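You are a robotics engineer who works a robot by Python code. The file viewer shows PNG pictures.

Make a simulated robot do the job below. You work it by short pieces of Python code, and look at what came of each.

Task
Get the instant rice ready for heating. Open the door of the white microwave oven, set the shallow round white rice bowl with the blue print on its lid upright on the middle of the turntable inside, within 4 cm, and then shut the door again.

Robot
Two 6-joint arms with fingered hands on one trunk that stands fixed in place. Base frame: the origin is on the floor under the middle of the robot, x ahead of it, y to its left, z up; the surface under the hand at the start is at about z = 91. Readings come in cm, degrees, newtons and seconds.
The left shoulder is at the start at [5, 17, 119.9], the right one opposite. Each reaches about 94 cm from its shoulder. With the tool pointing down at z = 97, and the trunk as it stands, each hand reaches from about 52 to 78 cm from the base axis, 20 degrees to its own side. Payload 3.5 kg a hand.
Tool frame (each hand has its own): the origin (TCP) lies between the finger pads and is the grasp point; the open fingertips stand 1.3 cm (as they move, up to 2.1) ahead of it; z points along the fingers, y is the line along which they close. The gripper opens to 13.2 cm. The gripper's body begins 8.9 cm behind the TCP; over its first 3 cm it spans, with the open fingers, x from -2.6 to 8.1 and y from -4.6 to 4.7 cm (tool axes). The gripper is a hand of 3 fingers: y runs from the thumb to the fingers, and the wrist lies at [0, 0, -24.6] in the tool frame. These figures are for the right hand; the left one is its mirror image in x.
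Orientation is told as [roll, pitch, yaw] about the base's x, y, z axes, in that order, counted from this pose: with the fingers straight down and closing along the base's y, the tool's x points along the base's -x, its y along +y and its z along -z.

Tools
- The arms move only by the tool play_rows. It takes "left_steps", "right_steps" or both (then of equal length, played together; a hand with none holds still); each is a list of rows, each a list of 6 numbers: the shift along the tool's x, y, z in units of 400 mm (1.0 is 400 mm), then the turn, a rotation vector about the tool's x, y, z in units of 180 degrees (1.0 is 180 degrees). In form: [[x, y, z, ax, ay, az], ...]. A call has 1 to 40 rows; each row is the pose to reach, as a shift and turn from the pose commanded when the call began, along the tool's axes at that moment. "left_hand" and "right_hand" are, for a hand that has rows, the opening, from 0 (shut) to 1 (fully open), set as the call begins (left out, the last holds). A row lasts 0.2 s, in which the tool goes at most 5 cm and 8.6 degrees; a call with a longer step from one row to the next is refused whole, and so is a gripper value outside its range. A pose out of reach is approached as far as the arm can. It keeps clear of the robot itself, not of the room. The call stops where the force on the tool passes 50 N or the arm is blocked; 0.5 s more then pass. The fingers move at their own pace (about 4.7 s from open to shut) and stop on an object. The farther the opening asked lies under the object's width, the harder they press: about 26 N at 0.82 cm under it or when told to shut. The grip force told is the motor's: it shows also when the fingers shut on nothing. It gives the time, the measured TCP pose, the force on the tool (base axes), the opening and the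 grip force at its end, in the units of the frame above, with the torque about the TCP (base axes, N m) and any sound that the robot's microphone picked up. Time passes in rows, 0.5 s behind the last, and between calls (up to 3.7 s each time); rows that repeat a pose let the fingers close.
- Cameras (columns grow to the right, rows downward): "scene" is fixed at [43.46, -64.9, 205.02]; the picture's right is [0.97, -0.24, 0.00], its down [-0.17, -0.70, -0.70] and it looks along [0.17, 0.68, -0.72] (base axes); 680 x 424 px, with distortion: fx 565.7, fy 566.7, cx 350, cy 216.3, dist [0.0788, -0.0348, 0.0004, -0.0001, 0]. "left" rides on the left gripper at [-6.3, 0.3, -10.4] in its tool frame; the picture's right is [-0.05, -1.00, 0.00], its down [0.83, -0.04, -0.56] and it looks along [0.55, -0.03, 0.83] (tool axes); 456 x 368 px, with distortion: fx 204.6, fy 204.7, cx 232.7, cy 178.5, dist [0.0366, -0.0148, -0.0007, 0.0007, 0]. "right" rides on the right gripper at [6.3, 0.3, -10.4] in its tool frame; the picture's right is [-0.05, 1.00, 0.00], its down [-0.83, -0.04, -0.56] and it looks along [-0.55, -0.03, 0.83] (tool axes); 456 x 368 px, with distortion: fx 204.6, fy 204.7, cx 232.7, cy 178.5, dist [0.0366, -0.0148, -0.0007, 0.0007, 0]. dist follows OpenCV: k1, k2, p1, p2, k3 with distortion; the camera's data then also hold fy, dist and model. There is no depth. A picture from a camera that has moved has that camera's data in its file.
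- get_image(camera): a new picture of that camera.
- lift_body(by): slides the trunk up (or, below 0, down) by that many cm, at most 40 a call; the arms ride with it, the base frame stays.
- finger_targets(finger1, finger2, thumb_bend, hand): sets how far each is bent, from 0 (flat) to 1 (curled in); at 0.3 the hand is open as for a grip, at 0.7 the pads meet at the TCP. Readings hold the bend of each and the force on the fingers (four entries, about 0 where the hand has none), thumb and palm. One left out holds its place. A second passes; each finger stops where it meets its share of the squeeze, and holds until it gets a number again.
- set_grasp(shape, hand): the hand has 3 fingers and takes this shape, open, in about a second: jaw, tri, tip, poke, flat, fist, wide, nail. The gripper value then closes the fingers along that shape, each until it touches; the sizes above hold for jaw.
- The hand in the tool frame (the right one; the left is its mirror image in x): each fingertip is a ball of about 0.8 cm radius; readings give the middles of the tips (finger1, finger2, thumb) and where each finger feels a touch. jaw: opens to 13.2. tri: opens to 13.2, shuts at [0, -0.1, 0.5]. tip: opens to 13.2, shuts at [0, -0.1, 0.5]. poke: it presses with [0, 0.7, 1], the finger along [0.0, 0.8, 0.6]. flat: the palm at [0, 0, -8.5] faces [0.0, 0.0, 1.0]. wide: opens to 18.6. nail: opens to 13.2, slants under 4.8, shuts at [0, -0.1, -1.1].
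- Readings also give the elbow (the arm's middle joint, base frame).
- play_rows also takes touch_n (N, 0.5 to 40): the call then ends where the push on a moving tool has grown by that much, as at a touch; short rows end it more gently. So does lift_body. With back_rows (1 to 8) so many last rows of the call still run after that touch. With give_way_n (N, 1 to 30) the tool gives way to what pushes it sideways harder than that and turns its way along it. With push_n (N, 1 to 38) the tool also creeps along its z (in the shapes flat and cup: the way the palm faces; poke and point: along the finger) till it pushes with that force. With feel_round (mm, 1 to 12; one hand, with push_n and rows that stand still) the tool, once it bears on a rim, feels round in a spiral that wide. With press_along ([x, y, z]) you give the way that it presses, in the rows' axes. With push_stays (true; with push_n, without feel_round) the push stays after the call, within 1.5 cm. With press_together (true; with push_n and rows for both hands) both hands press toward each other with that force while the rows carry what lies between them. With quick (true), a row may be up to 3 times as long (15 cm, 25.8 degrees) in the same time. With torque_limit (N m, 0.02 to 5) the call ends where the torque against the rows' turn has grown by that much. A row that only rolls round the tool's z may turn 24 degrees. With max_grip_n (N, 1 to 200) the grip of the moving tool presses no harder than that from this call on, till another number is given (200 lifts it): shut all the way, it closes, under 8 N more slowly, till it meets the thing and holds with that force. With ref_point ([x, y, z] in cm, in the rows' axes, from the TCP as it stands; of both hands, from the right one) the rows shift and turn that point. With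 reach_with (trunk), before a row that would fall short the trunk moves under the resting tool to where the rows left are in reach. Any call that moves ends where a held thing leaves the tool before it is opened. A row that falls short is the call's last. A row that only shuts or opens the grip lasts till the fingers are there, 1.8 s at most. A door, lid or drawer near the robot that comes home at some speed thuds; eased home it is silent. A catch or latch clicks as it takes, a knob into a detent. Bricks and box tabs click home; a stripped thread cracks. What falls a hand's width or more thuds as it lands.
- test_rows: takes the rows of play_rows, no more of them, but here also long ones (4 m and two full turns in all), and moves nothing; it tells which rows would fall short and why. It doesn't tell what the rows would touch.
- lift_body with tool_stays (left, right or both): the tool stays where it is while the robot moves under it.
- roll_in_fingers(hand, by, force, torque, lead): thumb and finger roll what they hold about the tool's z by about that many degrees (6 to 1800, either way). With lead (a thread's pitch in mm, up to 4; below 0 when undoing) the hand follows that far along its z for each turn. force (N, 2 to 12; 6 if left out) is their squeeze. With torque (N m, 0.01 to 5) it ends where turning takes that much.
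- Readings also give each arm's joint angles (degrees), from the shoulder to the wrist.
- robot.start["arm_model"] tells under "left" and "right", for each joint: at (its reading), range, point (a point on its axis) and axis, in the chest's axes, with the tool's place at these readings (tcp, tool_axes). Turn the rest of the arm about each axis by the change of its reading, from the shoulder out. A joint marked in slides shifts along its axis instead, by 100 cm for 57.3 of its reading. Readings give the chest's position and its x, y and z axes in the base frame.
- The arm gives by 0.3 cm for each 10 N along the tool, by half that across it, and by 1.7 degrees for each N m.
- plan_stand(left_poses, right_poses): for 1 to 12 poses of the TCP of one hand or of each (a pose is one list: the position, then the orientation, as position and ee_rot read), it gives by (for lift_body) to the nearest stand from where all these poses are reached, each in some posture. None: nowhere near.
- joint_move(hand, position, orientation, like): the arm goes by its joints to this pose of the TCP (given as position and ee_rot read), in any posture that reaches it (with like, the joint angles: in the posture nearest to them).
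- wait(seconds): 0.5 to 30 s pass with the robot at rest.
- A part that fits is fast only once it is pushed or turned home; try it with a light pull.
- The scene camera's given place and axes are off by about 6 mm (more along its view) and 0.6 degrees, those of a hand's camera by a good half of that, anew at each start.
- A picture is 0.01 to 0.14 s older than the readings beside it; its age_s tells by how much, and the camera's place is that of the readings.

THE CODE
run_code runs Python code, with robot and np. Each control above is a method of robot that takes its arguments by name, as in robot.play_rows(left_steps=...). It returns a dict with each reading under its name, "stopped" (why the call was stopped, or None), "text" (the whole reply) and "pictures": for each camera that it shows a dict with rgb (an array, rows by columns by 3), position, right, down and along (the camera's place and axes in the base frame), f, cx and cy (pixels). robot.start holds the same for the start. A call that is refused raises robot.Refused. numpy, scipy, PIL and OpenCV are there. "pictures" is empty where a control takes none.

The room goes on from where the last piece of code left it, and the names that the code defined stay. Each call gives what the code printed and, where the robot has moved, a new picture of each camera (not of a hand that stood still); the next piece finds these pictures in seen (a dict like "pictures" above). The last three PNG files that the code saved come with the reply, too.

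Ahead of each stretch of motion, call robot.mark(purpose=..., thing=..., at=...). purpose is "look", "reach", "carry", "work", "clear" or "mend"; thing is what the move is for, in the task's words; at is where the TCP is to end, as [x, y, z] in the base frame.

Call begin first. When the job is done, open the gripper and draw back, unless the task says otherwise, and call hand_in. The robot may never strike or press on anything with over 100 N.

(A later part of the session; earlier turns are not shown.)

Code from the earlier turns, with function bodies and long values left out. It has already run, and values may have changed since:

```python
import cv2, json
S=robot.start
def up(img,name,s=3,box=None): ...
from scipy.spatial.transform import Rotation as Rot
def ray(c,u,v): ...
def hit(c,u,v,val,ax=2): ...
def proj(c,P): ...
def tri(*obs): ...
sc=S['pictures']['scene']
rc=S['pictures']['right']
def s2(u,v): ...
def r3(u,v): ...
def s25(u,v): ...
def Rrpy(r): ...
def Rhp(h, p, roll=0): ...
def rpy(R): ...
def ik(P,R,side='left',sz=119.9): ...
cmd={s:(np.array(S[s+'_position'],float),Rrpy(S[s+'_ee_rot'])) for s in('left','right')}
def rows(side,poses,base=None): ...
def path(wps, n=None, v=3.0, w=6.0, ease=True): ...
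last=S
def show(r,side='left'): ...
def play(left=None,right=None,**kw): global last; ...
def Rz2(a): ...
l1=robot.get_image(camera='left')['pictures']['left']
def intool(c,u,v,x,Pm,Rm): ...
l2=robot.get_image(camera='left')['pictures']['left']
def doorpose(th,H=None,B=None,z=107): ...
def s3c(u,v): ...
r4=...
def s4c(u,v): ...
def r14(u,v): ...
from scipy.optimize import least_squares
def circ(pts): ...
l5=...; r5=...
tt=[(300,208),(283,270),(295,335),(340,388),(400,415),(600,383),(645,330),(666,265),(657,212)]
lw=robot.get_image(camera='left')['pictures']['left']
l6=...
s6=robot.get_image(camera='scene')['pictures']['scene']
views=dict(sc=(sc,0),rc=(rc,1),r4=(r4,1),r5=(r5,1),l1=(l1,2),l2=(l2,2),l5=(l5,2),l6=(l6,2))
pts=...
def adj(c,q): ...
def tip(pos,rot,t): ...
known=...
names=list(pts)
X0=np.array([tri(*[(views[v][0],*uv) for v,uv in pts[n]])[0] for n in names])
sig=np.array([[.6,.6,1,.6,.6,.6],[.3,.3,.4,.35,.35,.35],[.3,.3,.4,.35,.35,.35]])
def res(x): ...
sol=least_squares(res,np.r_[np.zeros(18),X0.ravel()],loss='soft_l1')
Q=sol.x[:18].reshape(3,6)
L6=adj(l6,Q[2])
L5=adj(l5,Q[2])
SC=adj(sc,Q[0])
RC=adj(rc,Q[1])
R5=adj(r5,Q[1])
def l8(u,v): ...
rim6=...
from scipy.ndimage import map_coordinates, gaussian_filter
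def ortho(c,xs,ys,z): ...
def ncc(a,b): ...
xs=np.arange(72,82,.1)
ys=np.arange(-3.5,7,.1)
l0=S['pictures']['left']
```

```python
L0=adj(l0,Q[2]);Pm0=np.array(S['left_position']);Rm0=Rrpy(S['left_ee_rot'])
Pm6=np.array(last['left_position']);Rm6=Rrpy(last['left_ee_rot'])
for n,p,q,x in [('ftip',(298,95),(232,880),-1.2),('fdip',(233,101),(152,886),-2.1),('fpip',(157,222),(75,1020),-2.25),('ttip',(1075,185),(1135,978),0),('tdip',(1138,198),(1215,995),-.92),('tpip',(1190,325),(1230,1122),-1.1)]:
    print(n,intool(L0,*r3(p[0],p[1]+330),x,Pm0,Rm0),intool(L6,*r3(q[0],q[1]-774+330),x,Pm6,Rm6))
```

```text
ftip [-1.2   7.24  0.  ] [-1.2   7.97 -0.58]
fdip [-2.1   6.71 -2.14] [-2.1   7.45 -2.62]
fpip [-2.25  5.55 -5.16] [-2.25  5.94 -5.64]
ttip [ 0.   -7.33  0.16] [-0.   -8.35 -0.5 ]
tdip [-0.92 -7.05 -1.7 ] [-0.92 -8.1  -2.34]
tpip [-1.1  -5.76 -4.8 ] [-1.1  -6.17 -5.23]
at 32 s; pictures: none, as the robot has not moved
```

```python
from scipy.optimize import linprog, brentq
FK={4.63:[(2.3,-9.2),(5.45,-5.0),(4.4,-1.7),(3.15,.5)],9:[(2.3,-9.2),(5.5,-5.0),(5.7,-1.7),(5.3,.55)],13.2:[(2.3,-9.2),(5.55,-5.0),(6.8,-1.9),(7.4,.5)],15:[(2.3,-9.2),(6.0,-5.45),(7.65,-2.35),(8.3,0)],18.6:[(2.3,-9.2),(6.7,-6.3),(9.1,-3.6),(10.15,-1.25)]}
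TK={4.63:[(2.9,-9),(5.8,-4.7),(4.1,-1.5),(3.22,.35)],9:[(2.9,-9),(5.8,-4.7),(5.6,-1.4),(5.4,.45)],13.2:[(2.9,-9),(5.8,-4.65),(7.15,-1.5),(7.5,.4)],15:[(2.9,-9),(6.25,-5.05),(8.2,-2.1),(8.5,-.2)],18.6:[(2.9,-9),(7,-5.9),(9.5,-3.3),(10.1,-1.47)]}
def fpts(k,w):
    K=TK if k==2 else FK;ws=sorted(K);A=np.array([K[a] for a in ws]).reshape(len(ws),-1)
    J=np.array([np.interp(w,ws,A[:,i]) for i in range(8)]).reshape(4,2);t=np.linspace(0,3,46)
    y=np.interp(t,range(4),J[:,0])*(-1 if k==2 else 1);z=np.interp(t,range(4),J[:,1])
    return np.c_[np.full(len(t),[-1.2,1.2,0][k]),y,z],np.interp(t,range(4),[1.05,.97,.86,.8])+(.08 if k==2 else 0),t
def bowl_d(X,hull):
    # X from the middle of the bowl's bottom; returns distance, nearest point
    r=np.hypot(X[:,0],X[:,1]);q=np.c_[r,X[:,2]]
    prof=np.array([(0,3.7),(6.72,3.7),(6.72,3.55),(4.9,0)] if hull else [(0,3.7),(6.72,3.7),(6.72,3.55),(6.0,3.55),(4.9,0)])
    best=np.full(len(q),1e9);bp=np.zeros_like(q);sg=np.ones(len(q))
    for a,b in zip(prof[:-1],prof[1:]):
        t=np.clip((q-a)@(b-a)/((b-a)@(b-a)),0,1);p=a+t[:,None]*(b-a);d=np.linalg.norm(q-p,axis=1);m=d<best;best[m]=d[m];bp[m]=p[m]
    return best,np.c_[X[:,0]/r*bp[:,0],X[:,1]/r*bp[:,0],bp[:,1]]
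def contacts(p,df,hz,roll,hull,dl=0):
    R=Rhp(0,p,roll);out=[]
    for k in range(3):
        for w in np.arange(18.5,8,-.15):
            X,rad,t=fpts(k,w);X=X@R.T+[df,dl,hz];d,N=bowl_d(X,hull);i=(d-rad).argmin()
            if d[i]<=rad[i]: out.append((k,w,t[i],N[i],(N[i]-X[i])/d[i]));break
    return out
def minmu(cs,F=20):
    def ok(mu):
        cols=[];sq=[]
        for k,w,t,c,n in cs:
            a=np.cross(n,[0,0,1.]);a/=np.linalg.norm(a)+1e-9;b=np.cross(n,a)
            for an in np.arange(12)*np.pi/6:
                f=n+mu*(a*np.cos(an)+b*np.sin(an));cols.append(np.r_[f,np.cross(c-[0,0,1.9],f)]);sq.append((k,abs(f[1])))
        A=np.array(cols).T;Aub=[];bub=[]
        for k,*_ in cs:
            row=np.array([s if kk==k else 0 for kk,s in sq]);Aub+=[-row,row];bub+=[-(F*.9 if k==2 else F*.35),F*1.1]
        return linprog(np.zeros(A.shape[1]),A_ub=Aub,b_ub=bub,A_eq=A,b_eq=[0,0,2.3,0,0,0]).status==0
    for mu in np.arange(.1,1.5,.1):
        if ok(mu): return mu
    return 9
dfs=[-1,0,1,2,3,4]
for p,roll in[(30,0),(30,-3),(22,0),(38,0)]:
  print('pitch',p,'roll',roll,'df',dfs)
  for hz in (2.2,2.6,3.0,3.4,3.8,4.2,4.6):
    print(hz,np.array([minmu(contacts(p,df,hz,roll,False)) for df in dfs]))
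for a in [(30,1.5,2.6,0),(30,1.5,3.0,0),(30,2.5,2.6,0),(30,1.5,3.0,-3)]:
    print(a)
    for c in contacts(*a,False): print('  ',c[0],round(c[1],1),round(c[2],2),c[3],c[4])
```

```text
pitch 30 roll 0 df [-1, 0, 1, 2, 3, 4]
2.2 [1.  0.7 1.  9.  9.  9. ]
2.6 [0.8 0.9 1.  9.  9.  9. ]
3.0 [0.8 0.9 1.1 9.  9.  9. ]
3.4 [1.  1.  0.9 1.2 9.  9. ]
3.8 [9 9 9 9 9 9]
4.2 [9 9 9 9 9 9]
4.6 [9 9 9 9 9 9]
pitch 30 roll -3 df [-1, 0, 1, 2, 3, 4]
2.2 [0.5 1.1 1.4 9.  9.  9. ]
2.6 [0.9 1.  1.2 9.  9.  9. ]
3.0 [0.6 0.6 0.9 9.  9.  9. ]
3.4 [0.6 0.7 1.  0.9 1.2 9. ]
3.8 [1.1 1.  1.  1.1 1.3 9. ]
4.2 [9 9 9 9 9 9]
4.6 [9 9 9 9 9 9]
pitch 22 roll 0 df [-1, 0, 1, 2, 3, 4]
2.2 [0.5 0.9 9.  9.  9.  9. ]
2.6 [0.5 1.  1.2 9.  9.  9. ]
3.0 [1.  1.1 1.4 9.  9.  9. ]
3.4 [9 9 9 9 9 9]
3.8 [9 9 9 9 9 9]
4.2 [9 9 9 9 9 9]
4.6 [9 9 9 9 9 9]
pitch 38 roll 0 df [-1, 0, 1, 2, 3, 4]
2.2 [0.6 0.7 1.1 1.2 1.2 9. ]
2.6 [0.6 0.9 0.9 1.3 1.4 9. ]
3.0 [0.6 0.7 0.8 1.1 9.  9. ]
3.4 [0.7 0.8 0.8 1.1 1.2 1.3]
3.8 [9 9 9 9 9 9]
4.2 [9 9 9 9 9 9]
4.6 [9 9 9 9 9 9]
(30, 1.5, 2.6, 0)
   0 13.7 2.33 [0.95 6.65 3.7 ] [-0.1  -0.72 -0.68]
   1 16.3 1.27 [-3.02  6.01  3.7 ] [ 0.42 -0.83 -0.38]
   2 15.1 1.47 [-1.54 -6.54  3.7 ] [ 0.15  0.64 -0.75]
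(30, 1.5, 3.0, 0)
   0 13.0 2.6 [1.58 6.53 3.7 ] [-0.16 -0.67 -0.72]
   1 15.8 1.47 [-2.47  6.25  3.7 ] [ 0.33 -0.84 -0.42]
   2 14.3 1.73 [-0.74 -6.68  3.7 ] [ 0.08  0.71 -0.69]
(30, 2.5, 2.6, 0)
   0 13.3 2.27 [1.85 6.46 3.7 ] [-0.19 -0.66 -0.73]
   1 17.3 1.2 [-2.53  6.22  3.7 ] [ 0.29 -0.72 -0.63]
   2 15.4 1.47 [-0.71 -6.68  3.7 ] [ 0.06  0.59 -0.81]
(30, 1.5, 3.0, -3)
   0 13.6 2.4 [1.1  6.63 3.7 ] [-0.13 -0.8  -0.58]
   1 16.1 1.27 [-2.98  6.02  3.7 ] [ 0.41 -0.82 -0.4 ]
   2 13.9 1.87 [-0.32 -6.71  3.7 ] [ 0.03  0.59 -0.81]
at 32 s; pictures: none, as the robot has not moved
```

```python
dfs=[-4,-3.5,-3,-2.5,-2,-1.5,-1,-.5,0]
for p,roll in[(30,0),(30,4),(22,0),(22,4),(38,0),(38,4)]:
  print('pitch',p,'roll',roll,'df',dfs)
  for hz in (1.8,2.2,2.6,3.0,3.4):
    low=hz+(Rhp(0,p,roll)@[1.2,7.4,.5])[2]-.8
    print(hz,round(low,1),np.array([minmu(contacts(p,df,hz,roll,False)) for df in dfs]),np.array([minmu(contacts(p,df,hz,roll,True)) for df in dfs]))
for a in [(30,-2,2.3,0),(30,-1.5,2.3,0),(30,-2,2.7,0),(30,-1.5,2.3,4)]:
    print(a)
    for c in contacts(*a,False): print('  ',c[0],round(c[1],1),round(c[2],2),c[3],c[4])
```

```text
pitch 30 roll 0 df [-4, -3.5, -3, -2.5, -2, -1.5, -1, -0.5, 0]
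1.8 -0.3 [9.  9.  0.7 1.2 0.9 0.7 0.5 9.  1.1] [9.  9.  0.7 0.7 0.8 0.7 0.5 1.4 1.1]
2.2 0.1 [9.  9.  1.  0.8 0.7 0.6 1.  0.7 0.7] [9.  0.8 0.7 0.7 0.7 0.6 0.7 0.7 0.7]
2.6 0.5 [9.  1.2 1.  0.7 0.6 0.5 0.8 0.8 0.9] [0.8 0.7 0.7 0.7 0.6 0.7 0.8 0.8 0.9]
3.0 0.9 [9.  1.  0.7 0.6 0.5 0.7 0.8 0.8 0.9] [0.9 0.7 0.7 0.6 0.6 0.7 0.8 0.8 0.9]
3.4 1.3 [9.  1.1 1.  1.3 1.2 1.2 1.  1.1 1. ] [1.4 1.3 1.2 1.  1.2 1.2 1.  1.1 1. ]
pitch 30 roll 4 df [-4, -3.5, -3, -2.5, -2, -1.5, -1, -0.5, 0]
1.8 0.2 [9.  9.  0.6 0.5 0.4 0.8 1.1 1.  0.9] [9.  0.8 0.6 0.6 0.6 0.7 1.  1.  0.9]
2.2 0.6 [9.  9.  0.6 0.5 0.9 1.2 0.9 1.  1.1] [9.  0.7 0.6 0.6 0.6 0.9 0.9 1.  1.1]
2.6 1.0 [9.  0.7 1.2 0.8 1.1 0.9 1.  1.1 1.1] [0.9 0.8 0.7 0.6 0.9 0.9 1.  1.1 1.1]
3.0 1.4 [9.  1.4 1.1 9.  9.  9.  9.  9.  9. ] [1.3 1.3 1.2 1.1 9.  9.  9.  9.  9. ]
3.4 1.8 [9 9 9 9 9 9 9 9 9] [9 9 9 9 9 9 9 9 9]
pitch 22 roll 0 df [-4, -3.5, -3, -2.5, -2, -1.5, -1, -0.5, 0]
1.8 -0.3 [9.  9.  0.7 0.6 0.5 1.2 0.8 0.6 0.6] [9.  0.8 0.8 0.7 0.6 0.7 0.8 0.6 1.2]
2.2 0.1 [9.  0.7 0.6 1.2 1.  0.6 0.5 0.5 0.9] [9.  0.8 0.7 0.6 0.6 0.7 0.6 0.7 0.9]
2.6 0.5 [9.  9.  1.2 1.  0.8 0.5 0.5 1.1 1. ] [0.8 0.7 0.7 0.6 0.7 0.6 0.7 1.  1. ]
3.0 0.9 [9.  1.1 0.9 0.7 0.6 0.5 1.  1.  1.1] [1.  0.9 0.7 0.7 0.6 0.7 1.  1.  1.1]
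3.4 1.3 [1.1 1.  0.9 0.8 0.7 9.  9.  9.  9. ] [1.2 1.1 1.  0.9 1.1 9.  9.  9.  9. ]
pitch 22 roll 4 df [-4, -3.5, -3, -2.5, -2, -1.5, -1, -0.5, 0]
1.8 0.2 [9.  9.  0.6 0.5 0.4 0.3 0.3 0.6 1.2] [9.  0.8 0.7 0.6 0.5 0.5 0.6 1.2 1.2]
2.2 0.6 [9.  0.6 0.5 0.5 0.4 1.1 0.7 1.3 1.3] [0.8 0.7 0.6 0.6 0.5 0.5 1.  1.2 1.3]
2.6 1.0 [9.  0.8 0.7 0.6 1.  0.7 1.2 1.4 1.3] [1.1 0.9 0.8 0.6 0.6 1.  1.2 1.4 1.3]
3.0 1.4 [9.  9.  9.  1.3 9.  9.  9.  9.  9. ] [1.1 1.  0.9 0.9 1.3 9.  9.  9.  9. ]
3.4 1.8 [9 9 9 9 9 9 9 9 9] [9 9 9 9 9 9 9 9 9]
pitch 38 roll 0 df [-4, -3.5, -3, -2.5, -2, -1.5, -1, -0.5, 0]
1.8 -0.3 [9.  9.  9.  0.8 0.7 0.6 0.8 0.8 0.8] [9.  9.  0.7 0.8 0.7 0.6 0.8 0.8 0.8]
2.2 0.1 [9.  9.  0.8 0.7 0.6 0.9 0.6 0.7 0.7] [9.  0.8 0.8 0.7 0.6 0.9 0.6 0.7 0.7]
2.6 0.5 [9.  9.  0.7 0.6 0.9 0.7 0.6 0.7 0.9] [9.  0.8 0.7 0.7 0.7 0.7 0.6 0.7 0.9]
3.0 0.9 [9.  0.8 0.6 1.1 0.6 0.6 0.6 0.8 0.7] [0.8 0.8 0.7 0.6 0.7 0.6 0.6 0.8 0.7]
3.4 1.3 [9.  1.  1.2 1.  0.8 0.8 0.7 0.7 0.8] [1.3 1.1 1.  0.9 0.8 0.8 0.7 0.7 0.8]
pitch 38 roll 4 df [-4, -3.5, -3, -2.5, -2, -1.5, -1, -0.5, 0]
1.8 0.3 [9.  9.  0.6 1.2 0.7 0.9 0.8 0.8 0.8] [9.  9.  0.6 0.6 0.7 0.9 0.8 0.8 0.8]
2.2 0.7 [9.  9.  1.2 0.8 1.  0.8 0.7 0.9 0.8] [9.  0.7 0.6 0.7 0.9 0.8 0.7 0.9 0.8]
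2.6 1.1 [9.  9.  0.9 1.1 0.9 0.8 0.8 0.9 0.8] [0.8 0.7 0.7 0.8 0.9 0.8 0.8 0.9 0.8]
3.0 1.5 [9.  9.  9.  1.3 1.2 1.1 1.  1.  0.9] [1.3 1.2 1.2 1.3 1.2 1.1 1.  1.  0.9]
3.4 1.9 [9 9 9 9 9 9 9 9 9] [9 9 9 9 9 9 9 9 9]
(30, -2, 2.3, 0)
   0 13.4 2.47 [-1.9   6.44  3.7 ] [ 0.28 -0.96 -0.07]
   1 9.7 3.0 [-1.87  4.94  1.22] [ 0.34 -0.89  0.3 ]
   2 12.4 1.8 [-3.36 -5.82  3.55] [0.49 0.85 0.2 ]
(30, -1.5, 2.3, 0)
   0 13.7 2.47 [-1.51  6.55  3.7 ] [ 0.22 -0.97 -0.12]
   1 10.0 3.0 [-1.44  5.08  1.22] [ 0.26 -0.92  0.3 ]
   2 13.3 1.67 [-3.25 -5.88  3.58] [0.48 0.87 0.  ]
(30, -2, 2.7, 0)
   0 13.4 2.73 [-1.4   6.57  3.7 ] [ 0.21 -0.96 -0.17]
   1 10.0 3.0 [-1.87  5.07  1.62] [ 0.33 -0.9   0.3 ]
   2 12.5 2.2 [-2.63 -6.18  3.55] [0.37 0.87 0.34]
(30, -1.5, 2.3, 4)
   0 13.7 2.73 [-1.02  6.64  3.7 ] [ 0.14 -0.92 -0.37]
   1 10.9 1.67 [-4.11  5.32  3.55] [ 0.53 -0.68  0.5 ]
   2 12.7 1.53 [-3.57 -5.7   3.55] [0.52 0.83 0.22]
at 32 s; pictures: none, as the robot has not moved
```

```python
dfs=[-2,-1.5,-1,-.5,0,.5]
for p,roll in[(14,0),(14,2),(18,0),(18,2),(22,2)]:
  print('pitch',p,'roll',roll,'df',dfs)
  for hz in (1.9,2.15,2.4,2.65):
    R=Rhp(0,p,roll);low=hz+(R@[1.2,5.5,.5])[2]-.8;th=hz+(R@[0,-7.8,.3])[2]-.85
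    print(hz,round(low,1),round(th,1),np.array([minmu(contacts(p,df,hz,roll,False)) for df in dfs]),np.array([minmu(contacts(p,df,hz,roll,True)) for df in dfs]))
for a in [(18,-1,2.2,2),(18,-.5,2.2,2),(18,-1,2.3,0)]:
  for hull in(False,True):
    print(a,hull)
    for c in contacts(*a,hull): print('  ',c[0],round(c[1],1),round(c[2],2),c[3],c[4])
```

```text
pitch 14 roll 0 df [-2, -1.5, -1, -0.5, 0, 0.5]
1.9 -0.2 1.0 [0.6 0.5 0.4 1.2 0.8 0.6] [0.6 0.6 0.7 0.8 0.8 0.8]
2.15 0.1 1.2 [0.5 0.4 1.  0.8 0.6 0.6] [0.6 0.6 0.7 0.8 0.6 1.3]
2.4 0.3 1.5 [1.3 1.  0.7 0.5 0.5 0.6] [0.6 0.6 0.7 0.6 1.  9. ]
2.65 0.6 1.7 [1.2 0.7 0.5 0.4 0.5 9. ] [0.6 0.6 0.5 0.6 1.2 1.4]
pitch 14 roll 2 df [-2, -1.5, -1, -0.5, 0, 0.5]
1.9 0.0 0.7 [0.5 0.4 0.3 0.4 0.9 0.7] [0.5 0.5 0.5 0.7 0.9 0.9]
2.15 0.3 1.0 [0.4 0.4 0.3 1.  0.7 0.6] [0.5 0.5 0.5 0.7 0.9 9. ]
2.4 0.5 1.2 [0.4 1.4 1.  0.7 0.5 9. ] [0.5 0.5 0.7 0.7 1.4 9. ]
2.65 0.8 1.5 [1.3 0.9 0.7 0.5 0.5 9. ] [0.6 0.6 0.7 1.  9.  9. ]
pitch 18 roll 0 df [-2, -1.5, -1, -0.5, 0, 0.5]
1.9 -0.2 1.0 [0.5 0.4 1.1 0.7 0.6 0.6] [0.6 0.6 0.8 0.8 0.8 9. ]
2.15 0.1 1.2 [0.4 1.1 0.7 0.5 0.5 9. ] [0.6 0.6 0.7 0.6 1.3 9. ]
2.4 0.3 1.5 [1.  0.7 0.5 0.5 0.5 9. ] [0.6 0.7 0.6 0.6 1.  9. ]
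2.65 0.6 1.7 [0.9 0.5 0.5 0.5 1.1 1.1] [0.6 0.6 0.7 1.1 1.1 1.1]
pitch 18 roll 2 df [-2, -1.5, -1, -0.5, 0, 0.5]
1.9 -0.0 0.7 [0.4 0.4 0.3 1.  0.6 9. ] [0.5 0.6 0.7 0.8 1.  9. ]
2.15 0.2 0.9 [0.4 0.4 0.9 0.6 0.5 9. ] [0.5 0.6 0.7 0.7 1.2 9. ]
2.4 0.5 1.2 [0.4 1.  0.6 0.5 1.1 1.3] [0.6 0.6 0.7 1.1 1.2 1.3]
2.65 0.7 1.4 [0.9 0.7 0.5 9.  1.4 9. ] [0.6 0.7 0.9 1.2 1.4 9. ]
pitch 22 roll 2 df [-2, -1.5, -1, -0.5, 0, 0.5]
1.9 -0.0 0.7 [0.4 0.4 0.9 0.6 9.  9. ] [0.6 0.6 0.8 0.7 9.  9. ]
2.15 0.2 0.9 [0.4 1.  0.6 0.5 1.  1.1] [0.6 0.7 0.7 1.  1.  1.1]
2.4 0.5 1.2 [1.  0.7 0.5 1.2 1.1 1.1] [0.6 0.7 0.8 1.  1.1 1.1]
2.65 0.7 1.4 [0.7 0.6 1.2 1.2 1.1 1.3] [0.6 0.8 1.  1.2 1.1 1.3]
(18, -1, 2.2, 2) False
   0 13.9 2.4 [-1.51  6.55  3.7 ] [ 0.21 -0.93 -0.3 ]
   1 10.3 3.0 [-0.76  5.26  1.32] [ 0.14 -0.95  0.3 ]
   2 12.7 1.4 [-3.75 -5.58  3.55] [0.48 0.71 0.52]
(18, -1, 2.2, 2) True
   0 13.9 2.4 [-1.51  6.55  3.7 ] [ 0.21 -0.93 -0.3 ]
   1 11.0 2.67 [-1.43  5.61  1.73] [ 0.22 -0.86  0.46]
   2 12.7 1.47 [-3.55 -5.62  3.41] [0.48 0.75 0.46]
(18, -0.5, 2.2, 2) False
   0 14.0 2.33 [-1.24  6.61  3.7 ] [ 0.17 -0.91 -0.38]
   1 10.4 2.87 [-0.58  5.31  1.43] [ 0.1  -0.95  0.3 ]
   2 13.7 1.2 [-3.88 -5.48  3.55] [0.55 0.78 0.29]
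(18, -0.5, 2.2, 2) True
   0 14.0 2.33 [-1.24  6.61  3.7 ] [ 0.17 -0.91 -0.38]
   1 11.3 2.33 [-1.65  5.68  1.97] [ 0.25 -0.85  0.46]
   2 13.7 1.2 [-3.88 -5.48  3.55] [0.55 0.78 0.29]
(18, -1, 2.3, 0) False
   0 13.9 2.33 [-1.64  6.52  3.7 ] [ 0.24 -0.96 -0.16]
   1 10.3 3.0 [-0.76  5.22  1.21] [ 0.14 -0.95  0.3 ]
   2 13.4 1.47 [-3.57 -5.7   3.55] [0.51 0.82 0.25]
(18, -1, 2.3, 0) True
   0 13.9 2.33 [-1.64  6.52  3.7 ] [ 0.24 -0.96 -0.16]
   1 10.9 2.8 [-1.17  5.54  1.49] [ 0.18 -0.87  0.46]
   2 13.4 1.47 [-3.57 -5.7   3.55] [0.51 0.82 0.25]
at 32 s; pictures: none, as the robot has not moved
```

```python
C=np.array([89.37,3.4]);g=C-1.3*Rz2(14)@[1,0]
P=path([[*cmd['left'][0],24,30,0],[83,1.9,95.8,16,21.5,.8],[*g,93.42,14,20,1]],v=1.7,w=3)
print(g,len(P))
t=robot.test_rows(left_steps=rows('left',P))['text'];print(t)
if t.startswith('every'):
    robot.mark(purpose='reach',thing='shallow round white rice bowl',at=[float(g[0]),float(g[1]),93.4])
    r=play(left=P,left_hand=14.4/18.55,touch_n=4)
    l7=robot.get_image(camera='left')['pictures']['left'];up(l7['rgb'],'l.png',3)
    s7=robot.get_image(camera='scene')['pictures']['scene'];up(s7['rgb'],'s2.png',8,(350,260,530,380))
```

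```text
[88.11  3.09] 11
every row is in reach
left fingertips at the last pose, as now bent (base frame): [[86.5, 11.2, 94.5], [85.7, 11.1, 92.2], [89.9, -5.1, 93.0]]
clock: 37.8
left_position: [87.96, 3.1, 93.11]
left_ee_rot: [3.2, -69.8, 11.2]
left_ft_force: [-0.1, 0.2, 0.0]
left_ft_torque: [-0.01, 0.0, 0.01]
left_gripper_width: 14.27
left_grip_force: 0.0
left_shape: wide
left_bend: [0.24, 0.25, 0.23]
left_finger forces: [0.0, 0.0, 0.0, 0.0, 0.0, 0.0]
left_fingertips: [[-1.27, 7.99, 0.17], [1.22, 8.0, 0.19], [0.0, -8.25, -0.03]]
left_joint angles: [-17.9, 84.4, 0.0, 12.6, -62.1, -34.7, 158.5]
left_elbow: [56.12, 0.6, 102.6]
right_position: [44.0, -33.31, 103.02]
right_ee_rot: [0.1, -0.1, 0.0]
right_ft_force: [0.1, -0.4, -0.2]
right_ft_torque: [-0.02, -0.04, 0.0]
right_gripper_width: 13.15
right_grip_force: 0.0
right_shape: jaw
right_bend: [0.3, 0.3, 0.3]
right_finger forces: [0.1, 0.1, 0.0, 0.0, 0.0, 0.1]
right_fingertips: [[1.26, 7.4, 0.52], [-1.23, 7.36, 0.53], [-0.06, -7.49, 0.43]]
right_joint angles: [22.6, 115.1, 0.0, 2.6, 0.0, -115.0, -112.6]
right_elbow: [35.34, -29.81, 123.35]
left joints allow a turn about the tool's z of: [330.0, -10.0]
trunk travel left (down, up): [-56.4, 14.6]
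chest position: [0.12, -0.08, 107.92]
chest axes: [[1.0, 0.0, -0.0002], [0.0, 1.0, 0.0004], [0.0002, -0.0004, 1.0]]
at 38 s; pictures: scene, left, l.png, s2.png
```

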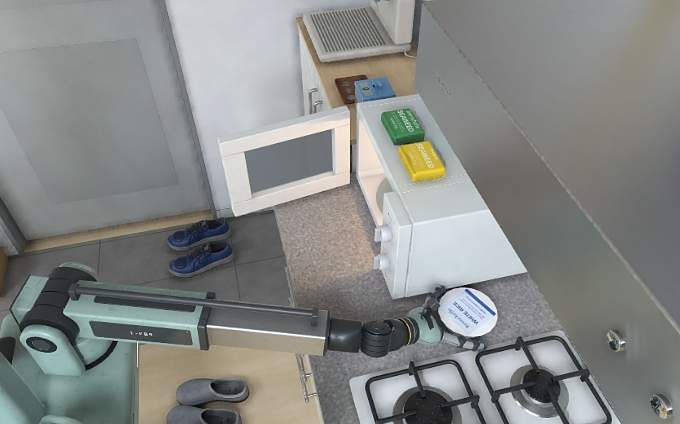

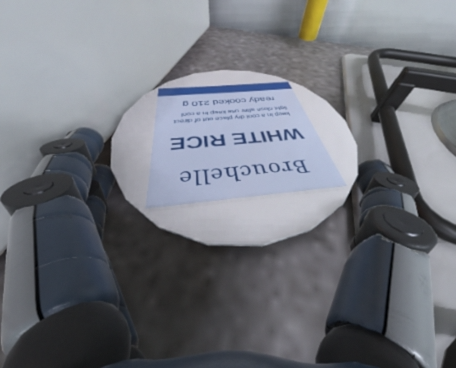

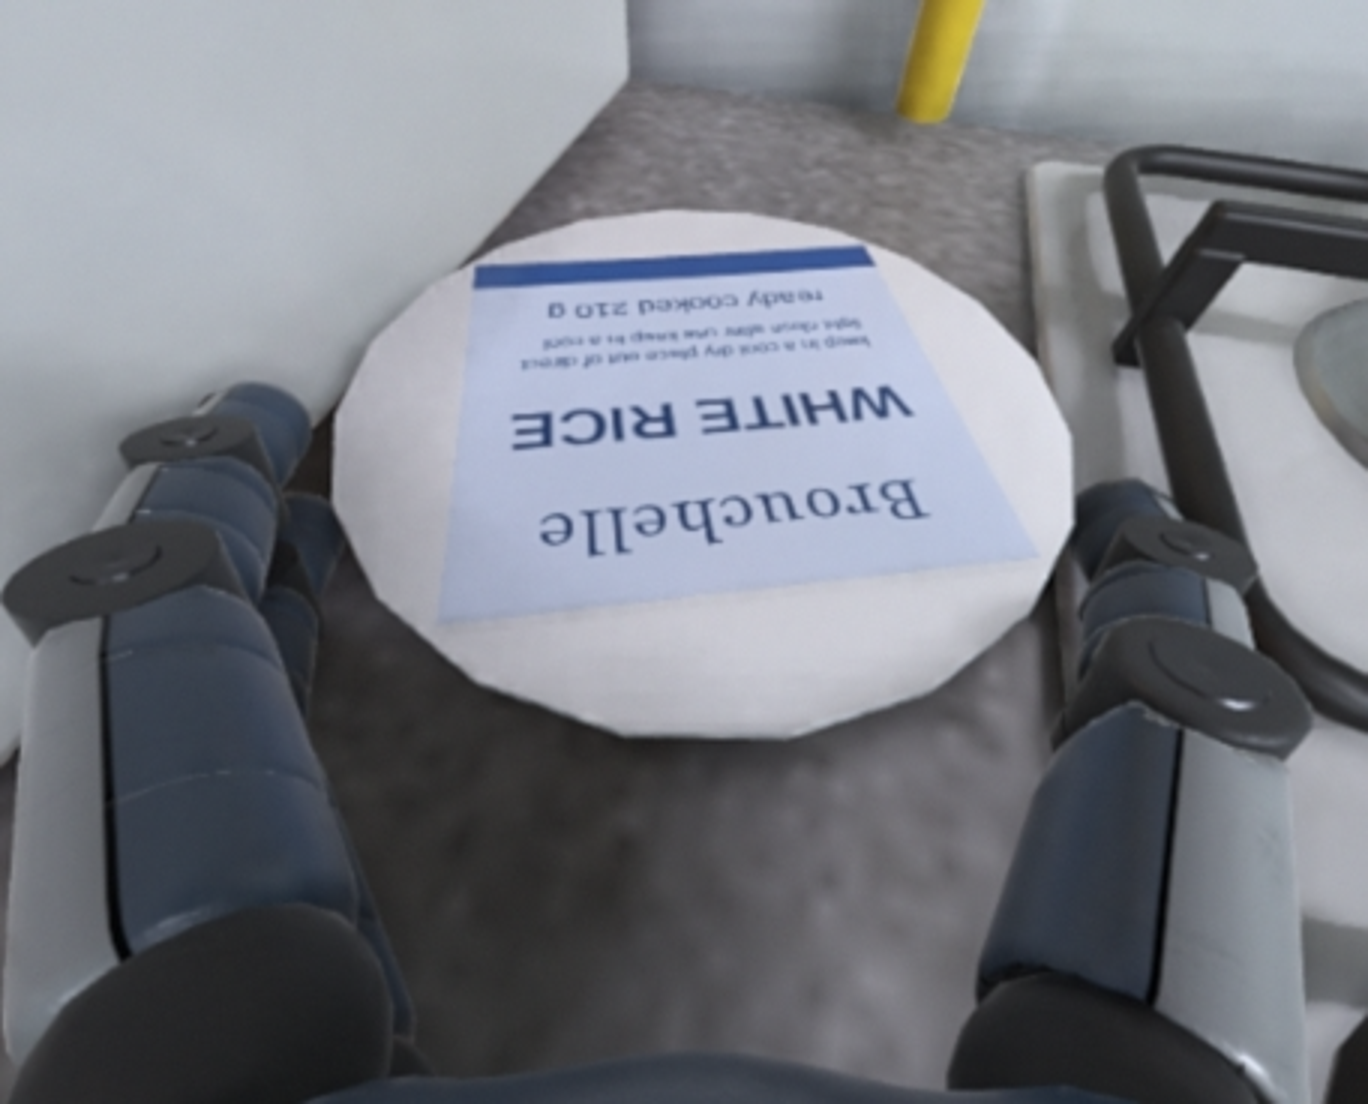

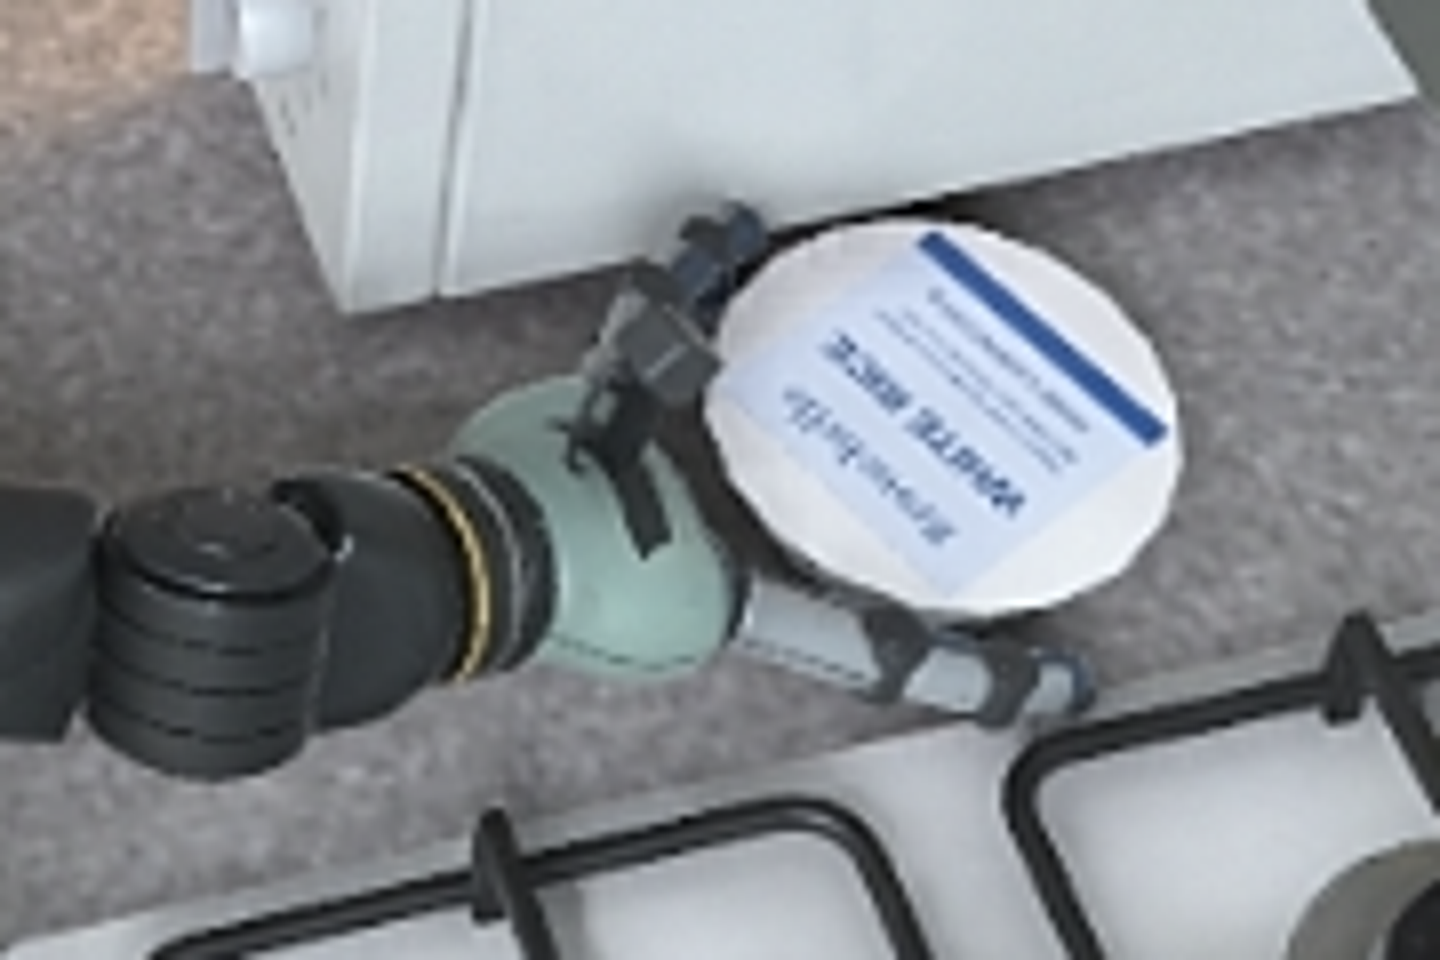

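```python
L7=adj(l7,Q[2])
c6=[(592,208),(827,221),(843,412),(562,398)];c7=[(475,266),(864,246),(1043,556),(438,624)]
T=[tri((L6,*r3(*a)),(L7,*r3(*b))) for a,b in zip(c6,c7)];print(T)
print(np.mean([t[0] for t in T],0))
rim7=[(333,415),(335,500),(375,598),(478,685),(618,737),(785,740),(930,692),(1030,610),(1075,520),(1072,435),(1035,358),(980,300),(748,213),(665,210),(380,332)]
for z in(94.4,94.65,94.9): print(z,circ([hit(L7,*r3(*p),z) for p in rim7]))
for hull in(False,True):
    cs=contacts(20,-1.45,2.2,1,hull);print(minmu(cs))
    for c in cs: print('  ',c[0],round(c[1],1),round(c[2],2),c[3],c[4])
```

```text
[(array([90.97,  8.86, 95.26]), [0.05, 0.05]), (array([96.08,  1.23, 94.18]), [0.09, 0.09]), (array([87.59, -2.6 , 94.21]), [0.05, 0.05]), (array([83.79,  6.08, 94.18]), [0.1, 0.1])]
[89.61  3.39 94.45]
94.4 (array([89.71,  3.63,  6.82]), np.float64(0.06482121105542049))
94.65 (array([89.44,  3.56,  6.61]), np.float64(0.06282246096585187))
94.9 (array([89.16,  3.5 ,  6.4 ]), np.float64(0.06082371091363914))
0.9
   0 13.7 2.47 [-1.69  6.5   3.7 ] [ 0.25 -0.96 -0.08]
   1 10.1 3.0 [-1.19  5.14  1.22] [ 0.21 -0.93  0.3 ]
   2 12.1 1.6 [-3.59 -5.68  3.55] [0.45 0.71 0.54]
0.7000000000000001
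   0 13.7 2.47 [-1.69  6.5   3.7 ] [ 0.25 -0.96 -0.08]
   1 10.6 3.0 [-1.22  5.45  1.34] [ 0.19 -0.87  0.46]
   2 12.1 1.73 [-3.22 -5.76  3.31] [0.43 0.78 0.46]
at 38 s; pictures: none, as the robot has not moved
```

```python
r=play(left=[cmd['left']]*2,left_hand=0.45,max_grip_n=14)
l8_=robot.get_image(camera='left')['pictures']['left'];up(l8_['rgb'],'l.png',3)
s8=robot.get_image(camera='scene')['pictures']['scene'];up(s8['rgb'],'s2.png',8,(350,260,530,380))
```

```text
clock: 40.6
left_position: [87.99, 3.27, 93.12]
left_ee_rot: [3.2, -69.7, 11.1]
left_ft_force: [0.6, -0.4, 0.8]
left_mean force: [-0.12, 0.2, -0.04]
left_ft_torque: [-0.02, 0.07, -0.04]
left_gripper_width: 10.08
left_grip_force: 13.8
left_shape: wide
left_bend: [0.37, 0.44, 0.38]
left_finger forces: [5.4, 6.0, 0.0, 0.0, 11.2, 0.0]
left_fingertips: [[-1.2, 6.2, 0.59], [1.21, 4.98, 0.55], [-0.03, -6.4, 0.51]]
left_touch: [[-1.48, 5.77, 0.55], [0.83, 4.52, 0.6], [-0.32, -5.83, 0.69]]
left_joint angles: [-17.9, 84.4, 0.0, 12.6, -61.9, -34.7, 158.3]
left_elbow: [56.12, 0.6, 102.6]
right_position: [44.01, -33.31, 103.02]
right_ee_rot: [0.1, -0.1, 0.0]
right_ft_force: [-0.1, -0.9, -1.6]
right_mean force: [0.17, -0.06, -0.08]
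right_ft_torque: [0.03, 0.04, 0.02]
right_gripper_width: 13.15
right_grip_force: 0.1
right_shape: jaw
right_bend: [0.3, 0.3, 0.3]
right_finger forces: [0.2, 0.1, 0.0, 0.0, 0.0, 0.0]
right_fingertips: [[1.26, 7.4, 0.52], [-1.23, 7.36, 0.53], [-0.06, -7.49, 0.43]]
right_joint angles: [22.6, 115.1, 0.0, 2.6, 0.0, -115.0, -112.6]
right_elbow: [35.47, -29.83, 123.37]
left joints allow a turn about the tool's z of: [330.0, -10.0]
trunk travel left (down, up): [-56.4, 14.6]
chest position: [0.14, -0.08, 107.92]
chest axes: [[1.0, 0.0, -0.0004], [0.0, 1.0, 0.0004], [0.0004, -0.0004, 1.0]]
at 41 s; pictures: scene, left, l.png, s2.png
```

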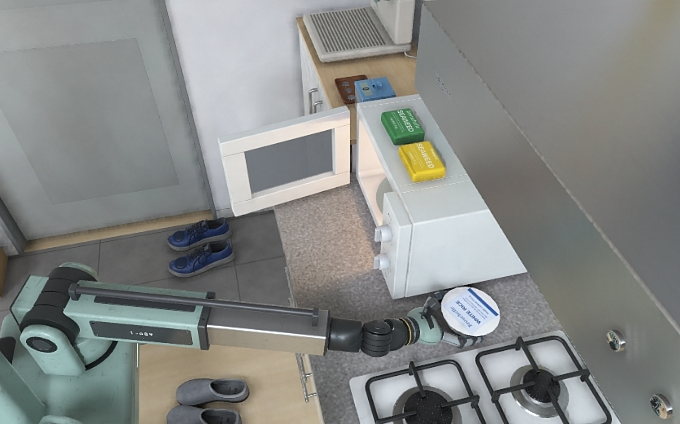

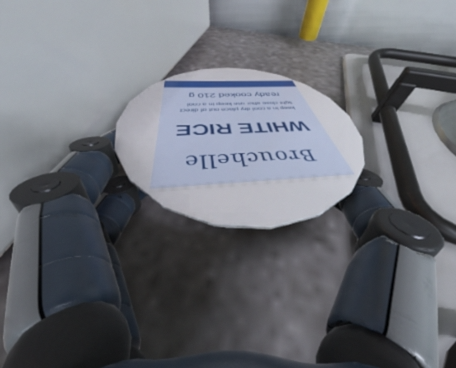

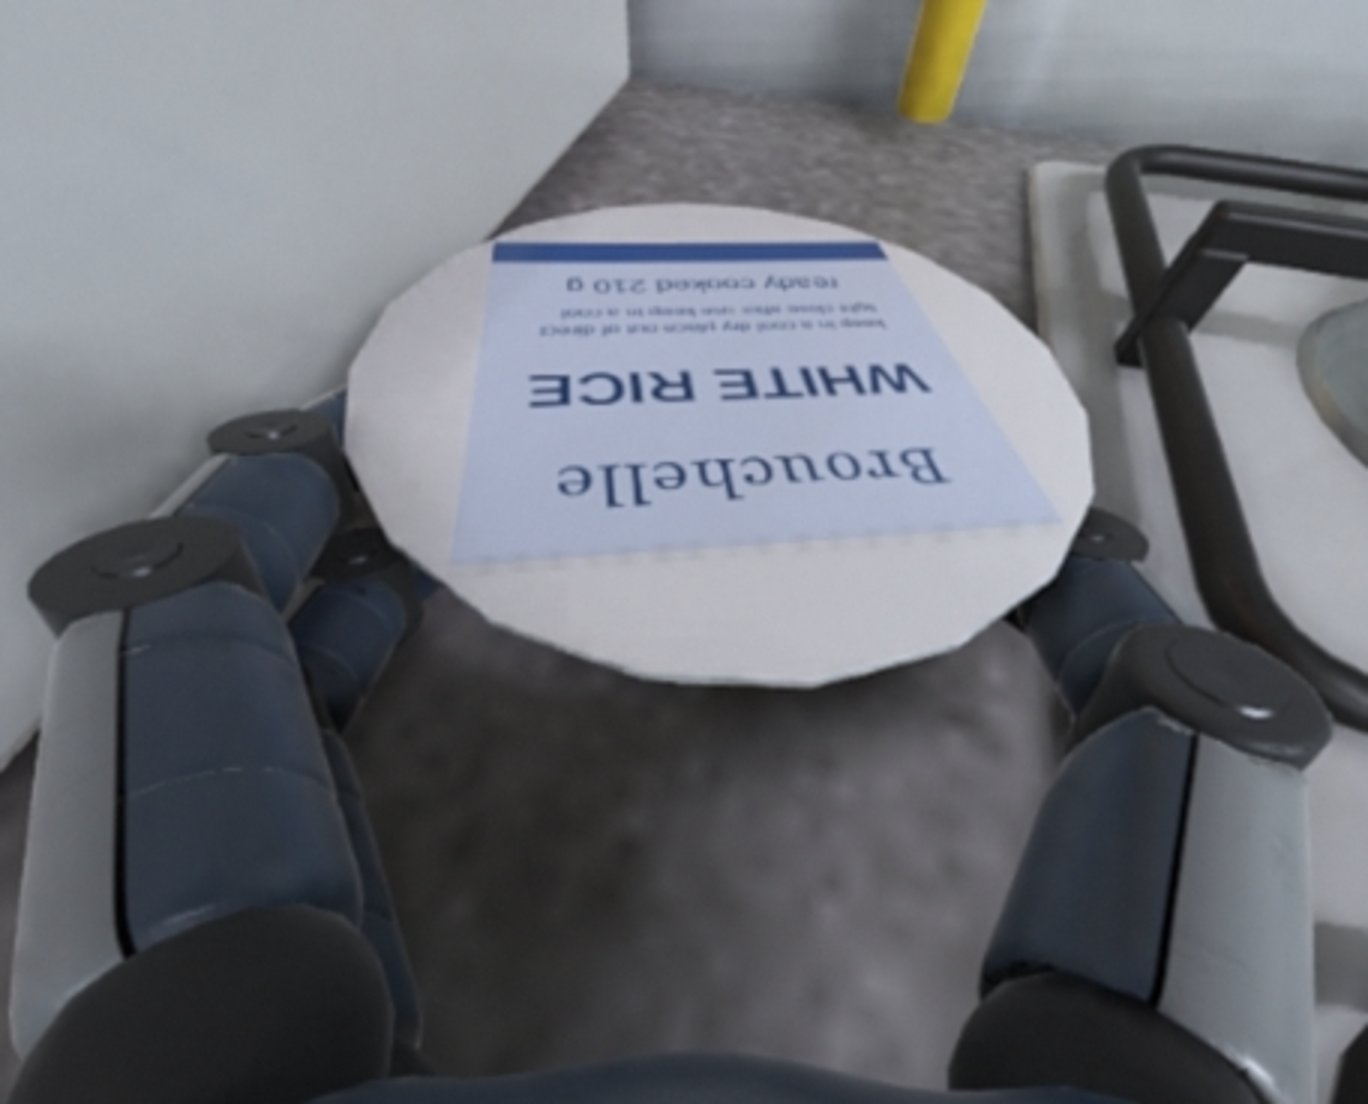

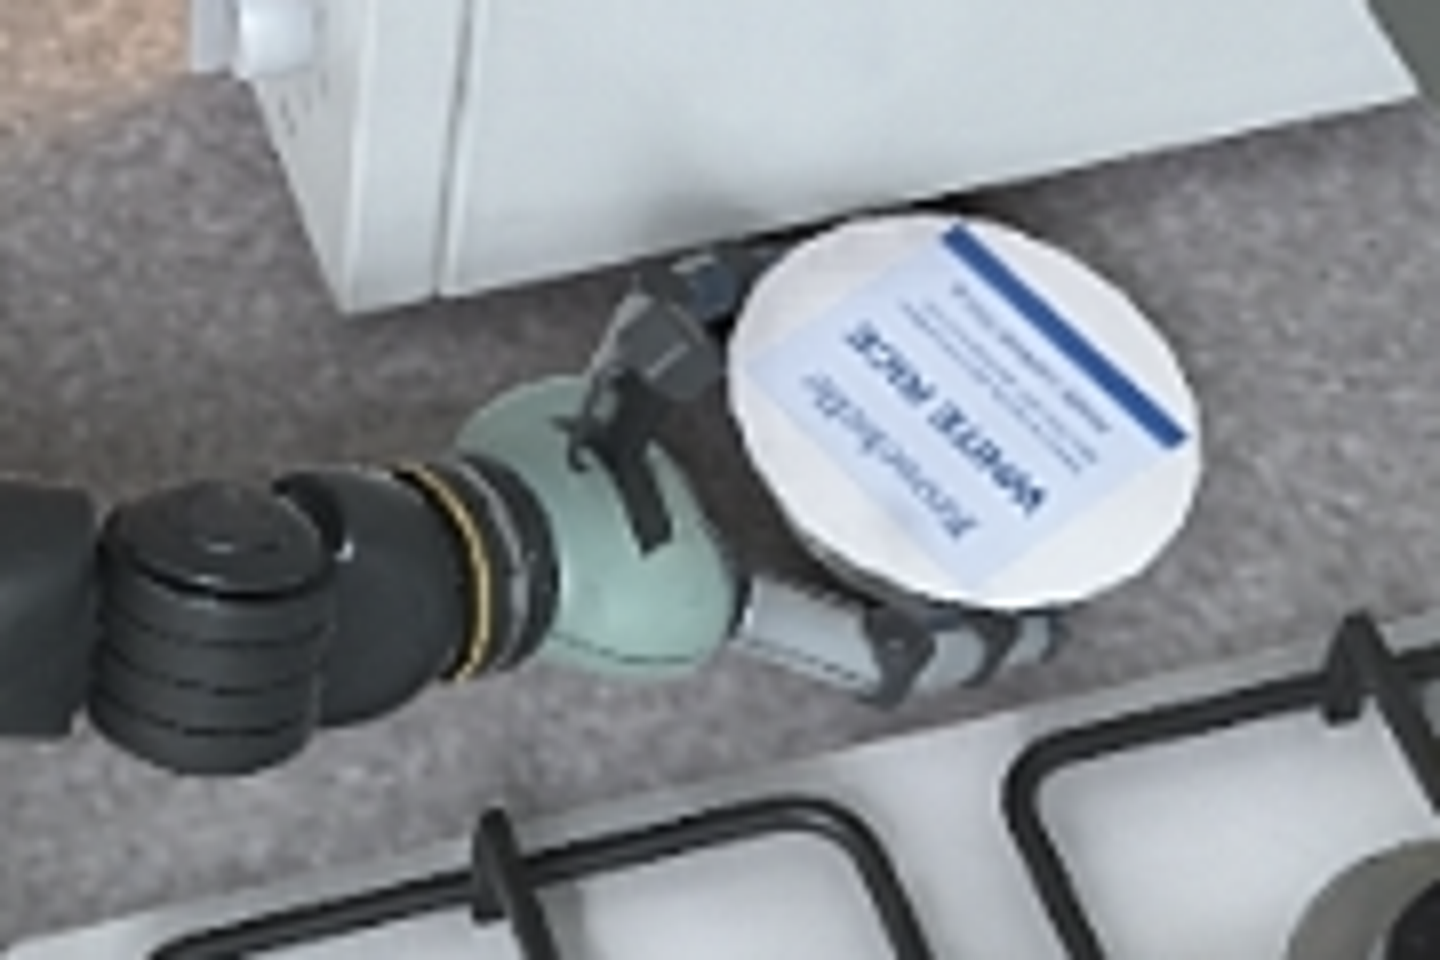

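```python
def bowlpose(c,cor,a=9.1):
    c=adj(c,Q[2]);M=np.array([[1,1,0],[1,-1,0],[-1,-1,0],[-1,1,0]])*a/2;uv=np.array([r3(*p) for p in cor])
    x0=np.r_[c['position']+12*c['along'],0,0,np.arctan2(c['along'][1],c['along'][0])]
    s=least_squares(lambda x:(proj(c,Rot.from_rotvec(x[3:]).apply(M)+x[:3])-uv).ravel(),x0)
    return s.x[:3],Rot.from_rotvec(s.x[3:]).as_matrix()[:,2],np.abs(s.fun).max()
print(bowlpose(l7,c7));print(bowlpose(l8_,[(494,243),(877,242),(1063,521),(450,565)]))
g0=cmd['left'][0].copy()
P=path([[*g0,14,20,1],[g0[0]-.8,g0[1]-.3,95.2,14,20,1],[83.5,2.0,96.3,16,20,1]],v=.9,w=3)
print(len(P))
robot.mark(purpose='carry',thing='shallow round white rice bowl',at=[90.5,39.5,98.5])
r=play(left=P)
l9=robot.get_image(camera='left')['pictures']['left'];up(l9['rgb'],'l.png',3)
s9=robot.get_image(camera='scene')['pictures']['scene'];up(s9['rgb'],'s2.png',8,(350,260,530,380))
```

```text
(array([89.62,  3.59, 94.59]), array([ 0.02, -0.  ,  1.  ]), np.float64(0.1654730638611568))
(array([90.31,  3.36, 94.82]), array([ 0.08, -0.01,  1.  ]), np.float64(0.13708929083770727))
10
clock: 43.2
left_position: [83.47, 2.0, 96.11]
left_ee_rot: [3.7, -70.0, 12.4]
left_ft_force: [0.5, 0.7, -2.4]
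left_ft_torque: [0.0, 0.04, 0.01]
left_gripper_width: 10.04
left_grip_force: 14.1
left_shape: wide
left_bend: [0.37, 0.44, 0.38]
left_finger forces: [5.2, 6.3, 0.0, 0.0, 11.1, 0.0]
left_fingertips: [[-1.2, 6.2, 0.59], [1.21, 4.98, 0.55], [-0.03, -6.4, 0.51]]
left_touch: [[-1.47, 5.77, 0.53], [0.9, 4.53, 0.57], [-0.28, -5.82, 0.62]]
left_joint angles: [-21.0, 86.8, 0.0, 10.5, -62.4, -40.1, 159.0]
left_elbow: [51.79, -1.32, 104.85]
right_position: [44.01, -33.31, 103.02]
right_ee_rot: [0.1, -0.1, 0.0]
right_ft_force: [0.0, -0.6, 0.5]
right_ft_torque: [0.0, 0.0, 0.02]
right_gripper_width: 13.15
right_grip_force: 0.1
right_shape: jaw
right_bend: [0.3, 0.3, 0.3]
right_finger forces: [0.0, 0.0, 0.2, 0.0, 0.1, 0.0]
right_fingertips: [[1.26, 7.4, 0.52], [-1.23, 7.36, 0.53], [-0.06, -7.49, 0.43]]
right_joint angles: [22.6, 115.1, 0.0, 2.6, 0.0, -115.0, -112.6]
right_elbow: [35.35, -29.52, 123.13]
left joints allow a turn about the tool's z of: [330.0, -10.0]
trunk travel left (down, up): [-56.4, 14.6]
chest position: [0.13, -0.08, 107.92]
chest axes: [[1.0, 0.0, -0.0003], [0.0, 1.0, 0.0004], [0.0003, -0.0004, 1.0]]
at 43 s; pictures: scene, left, l.png, s2.png
```

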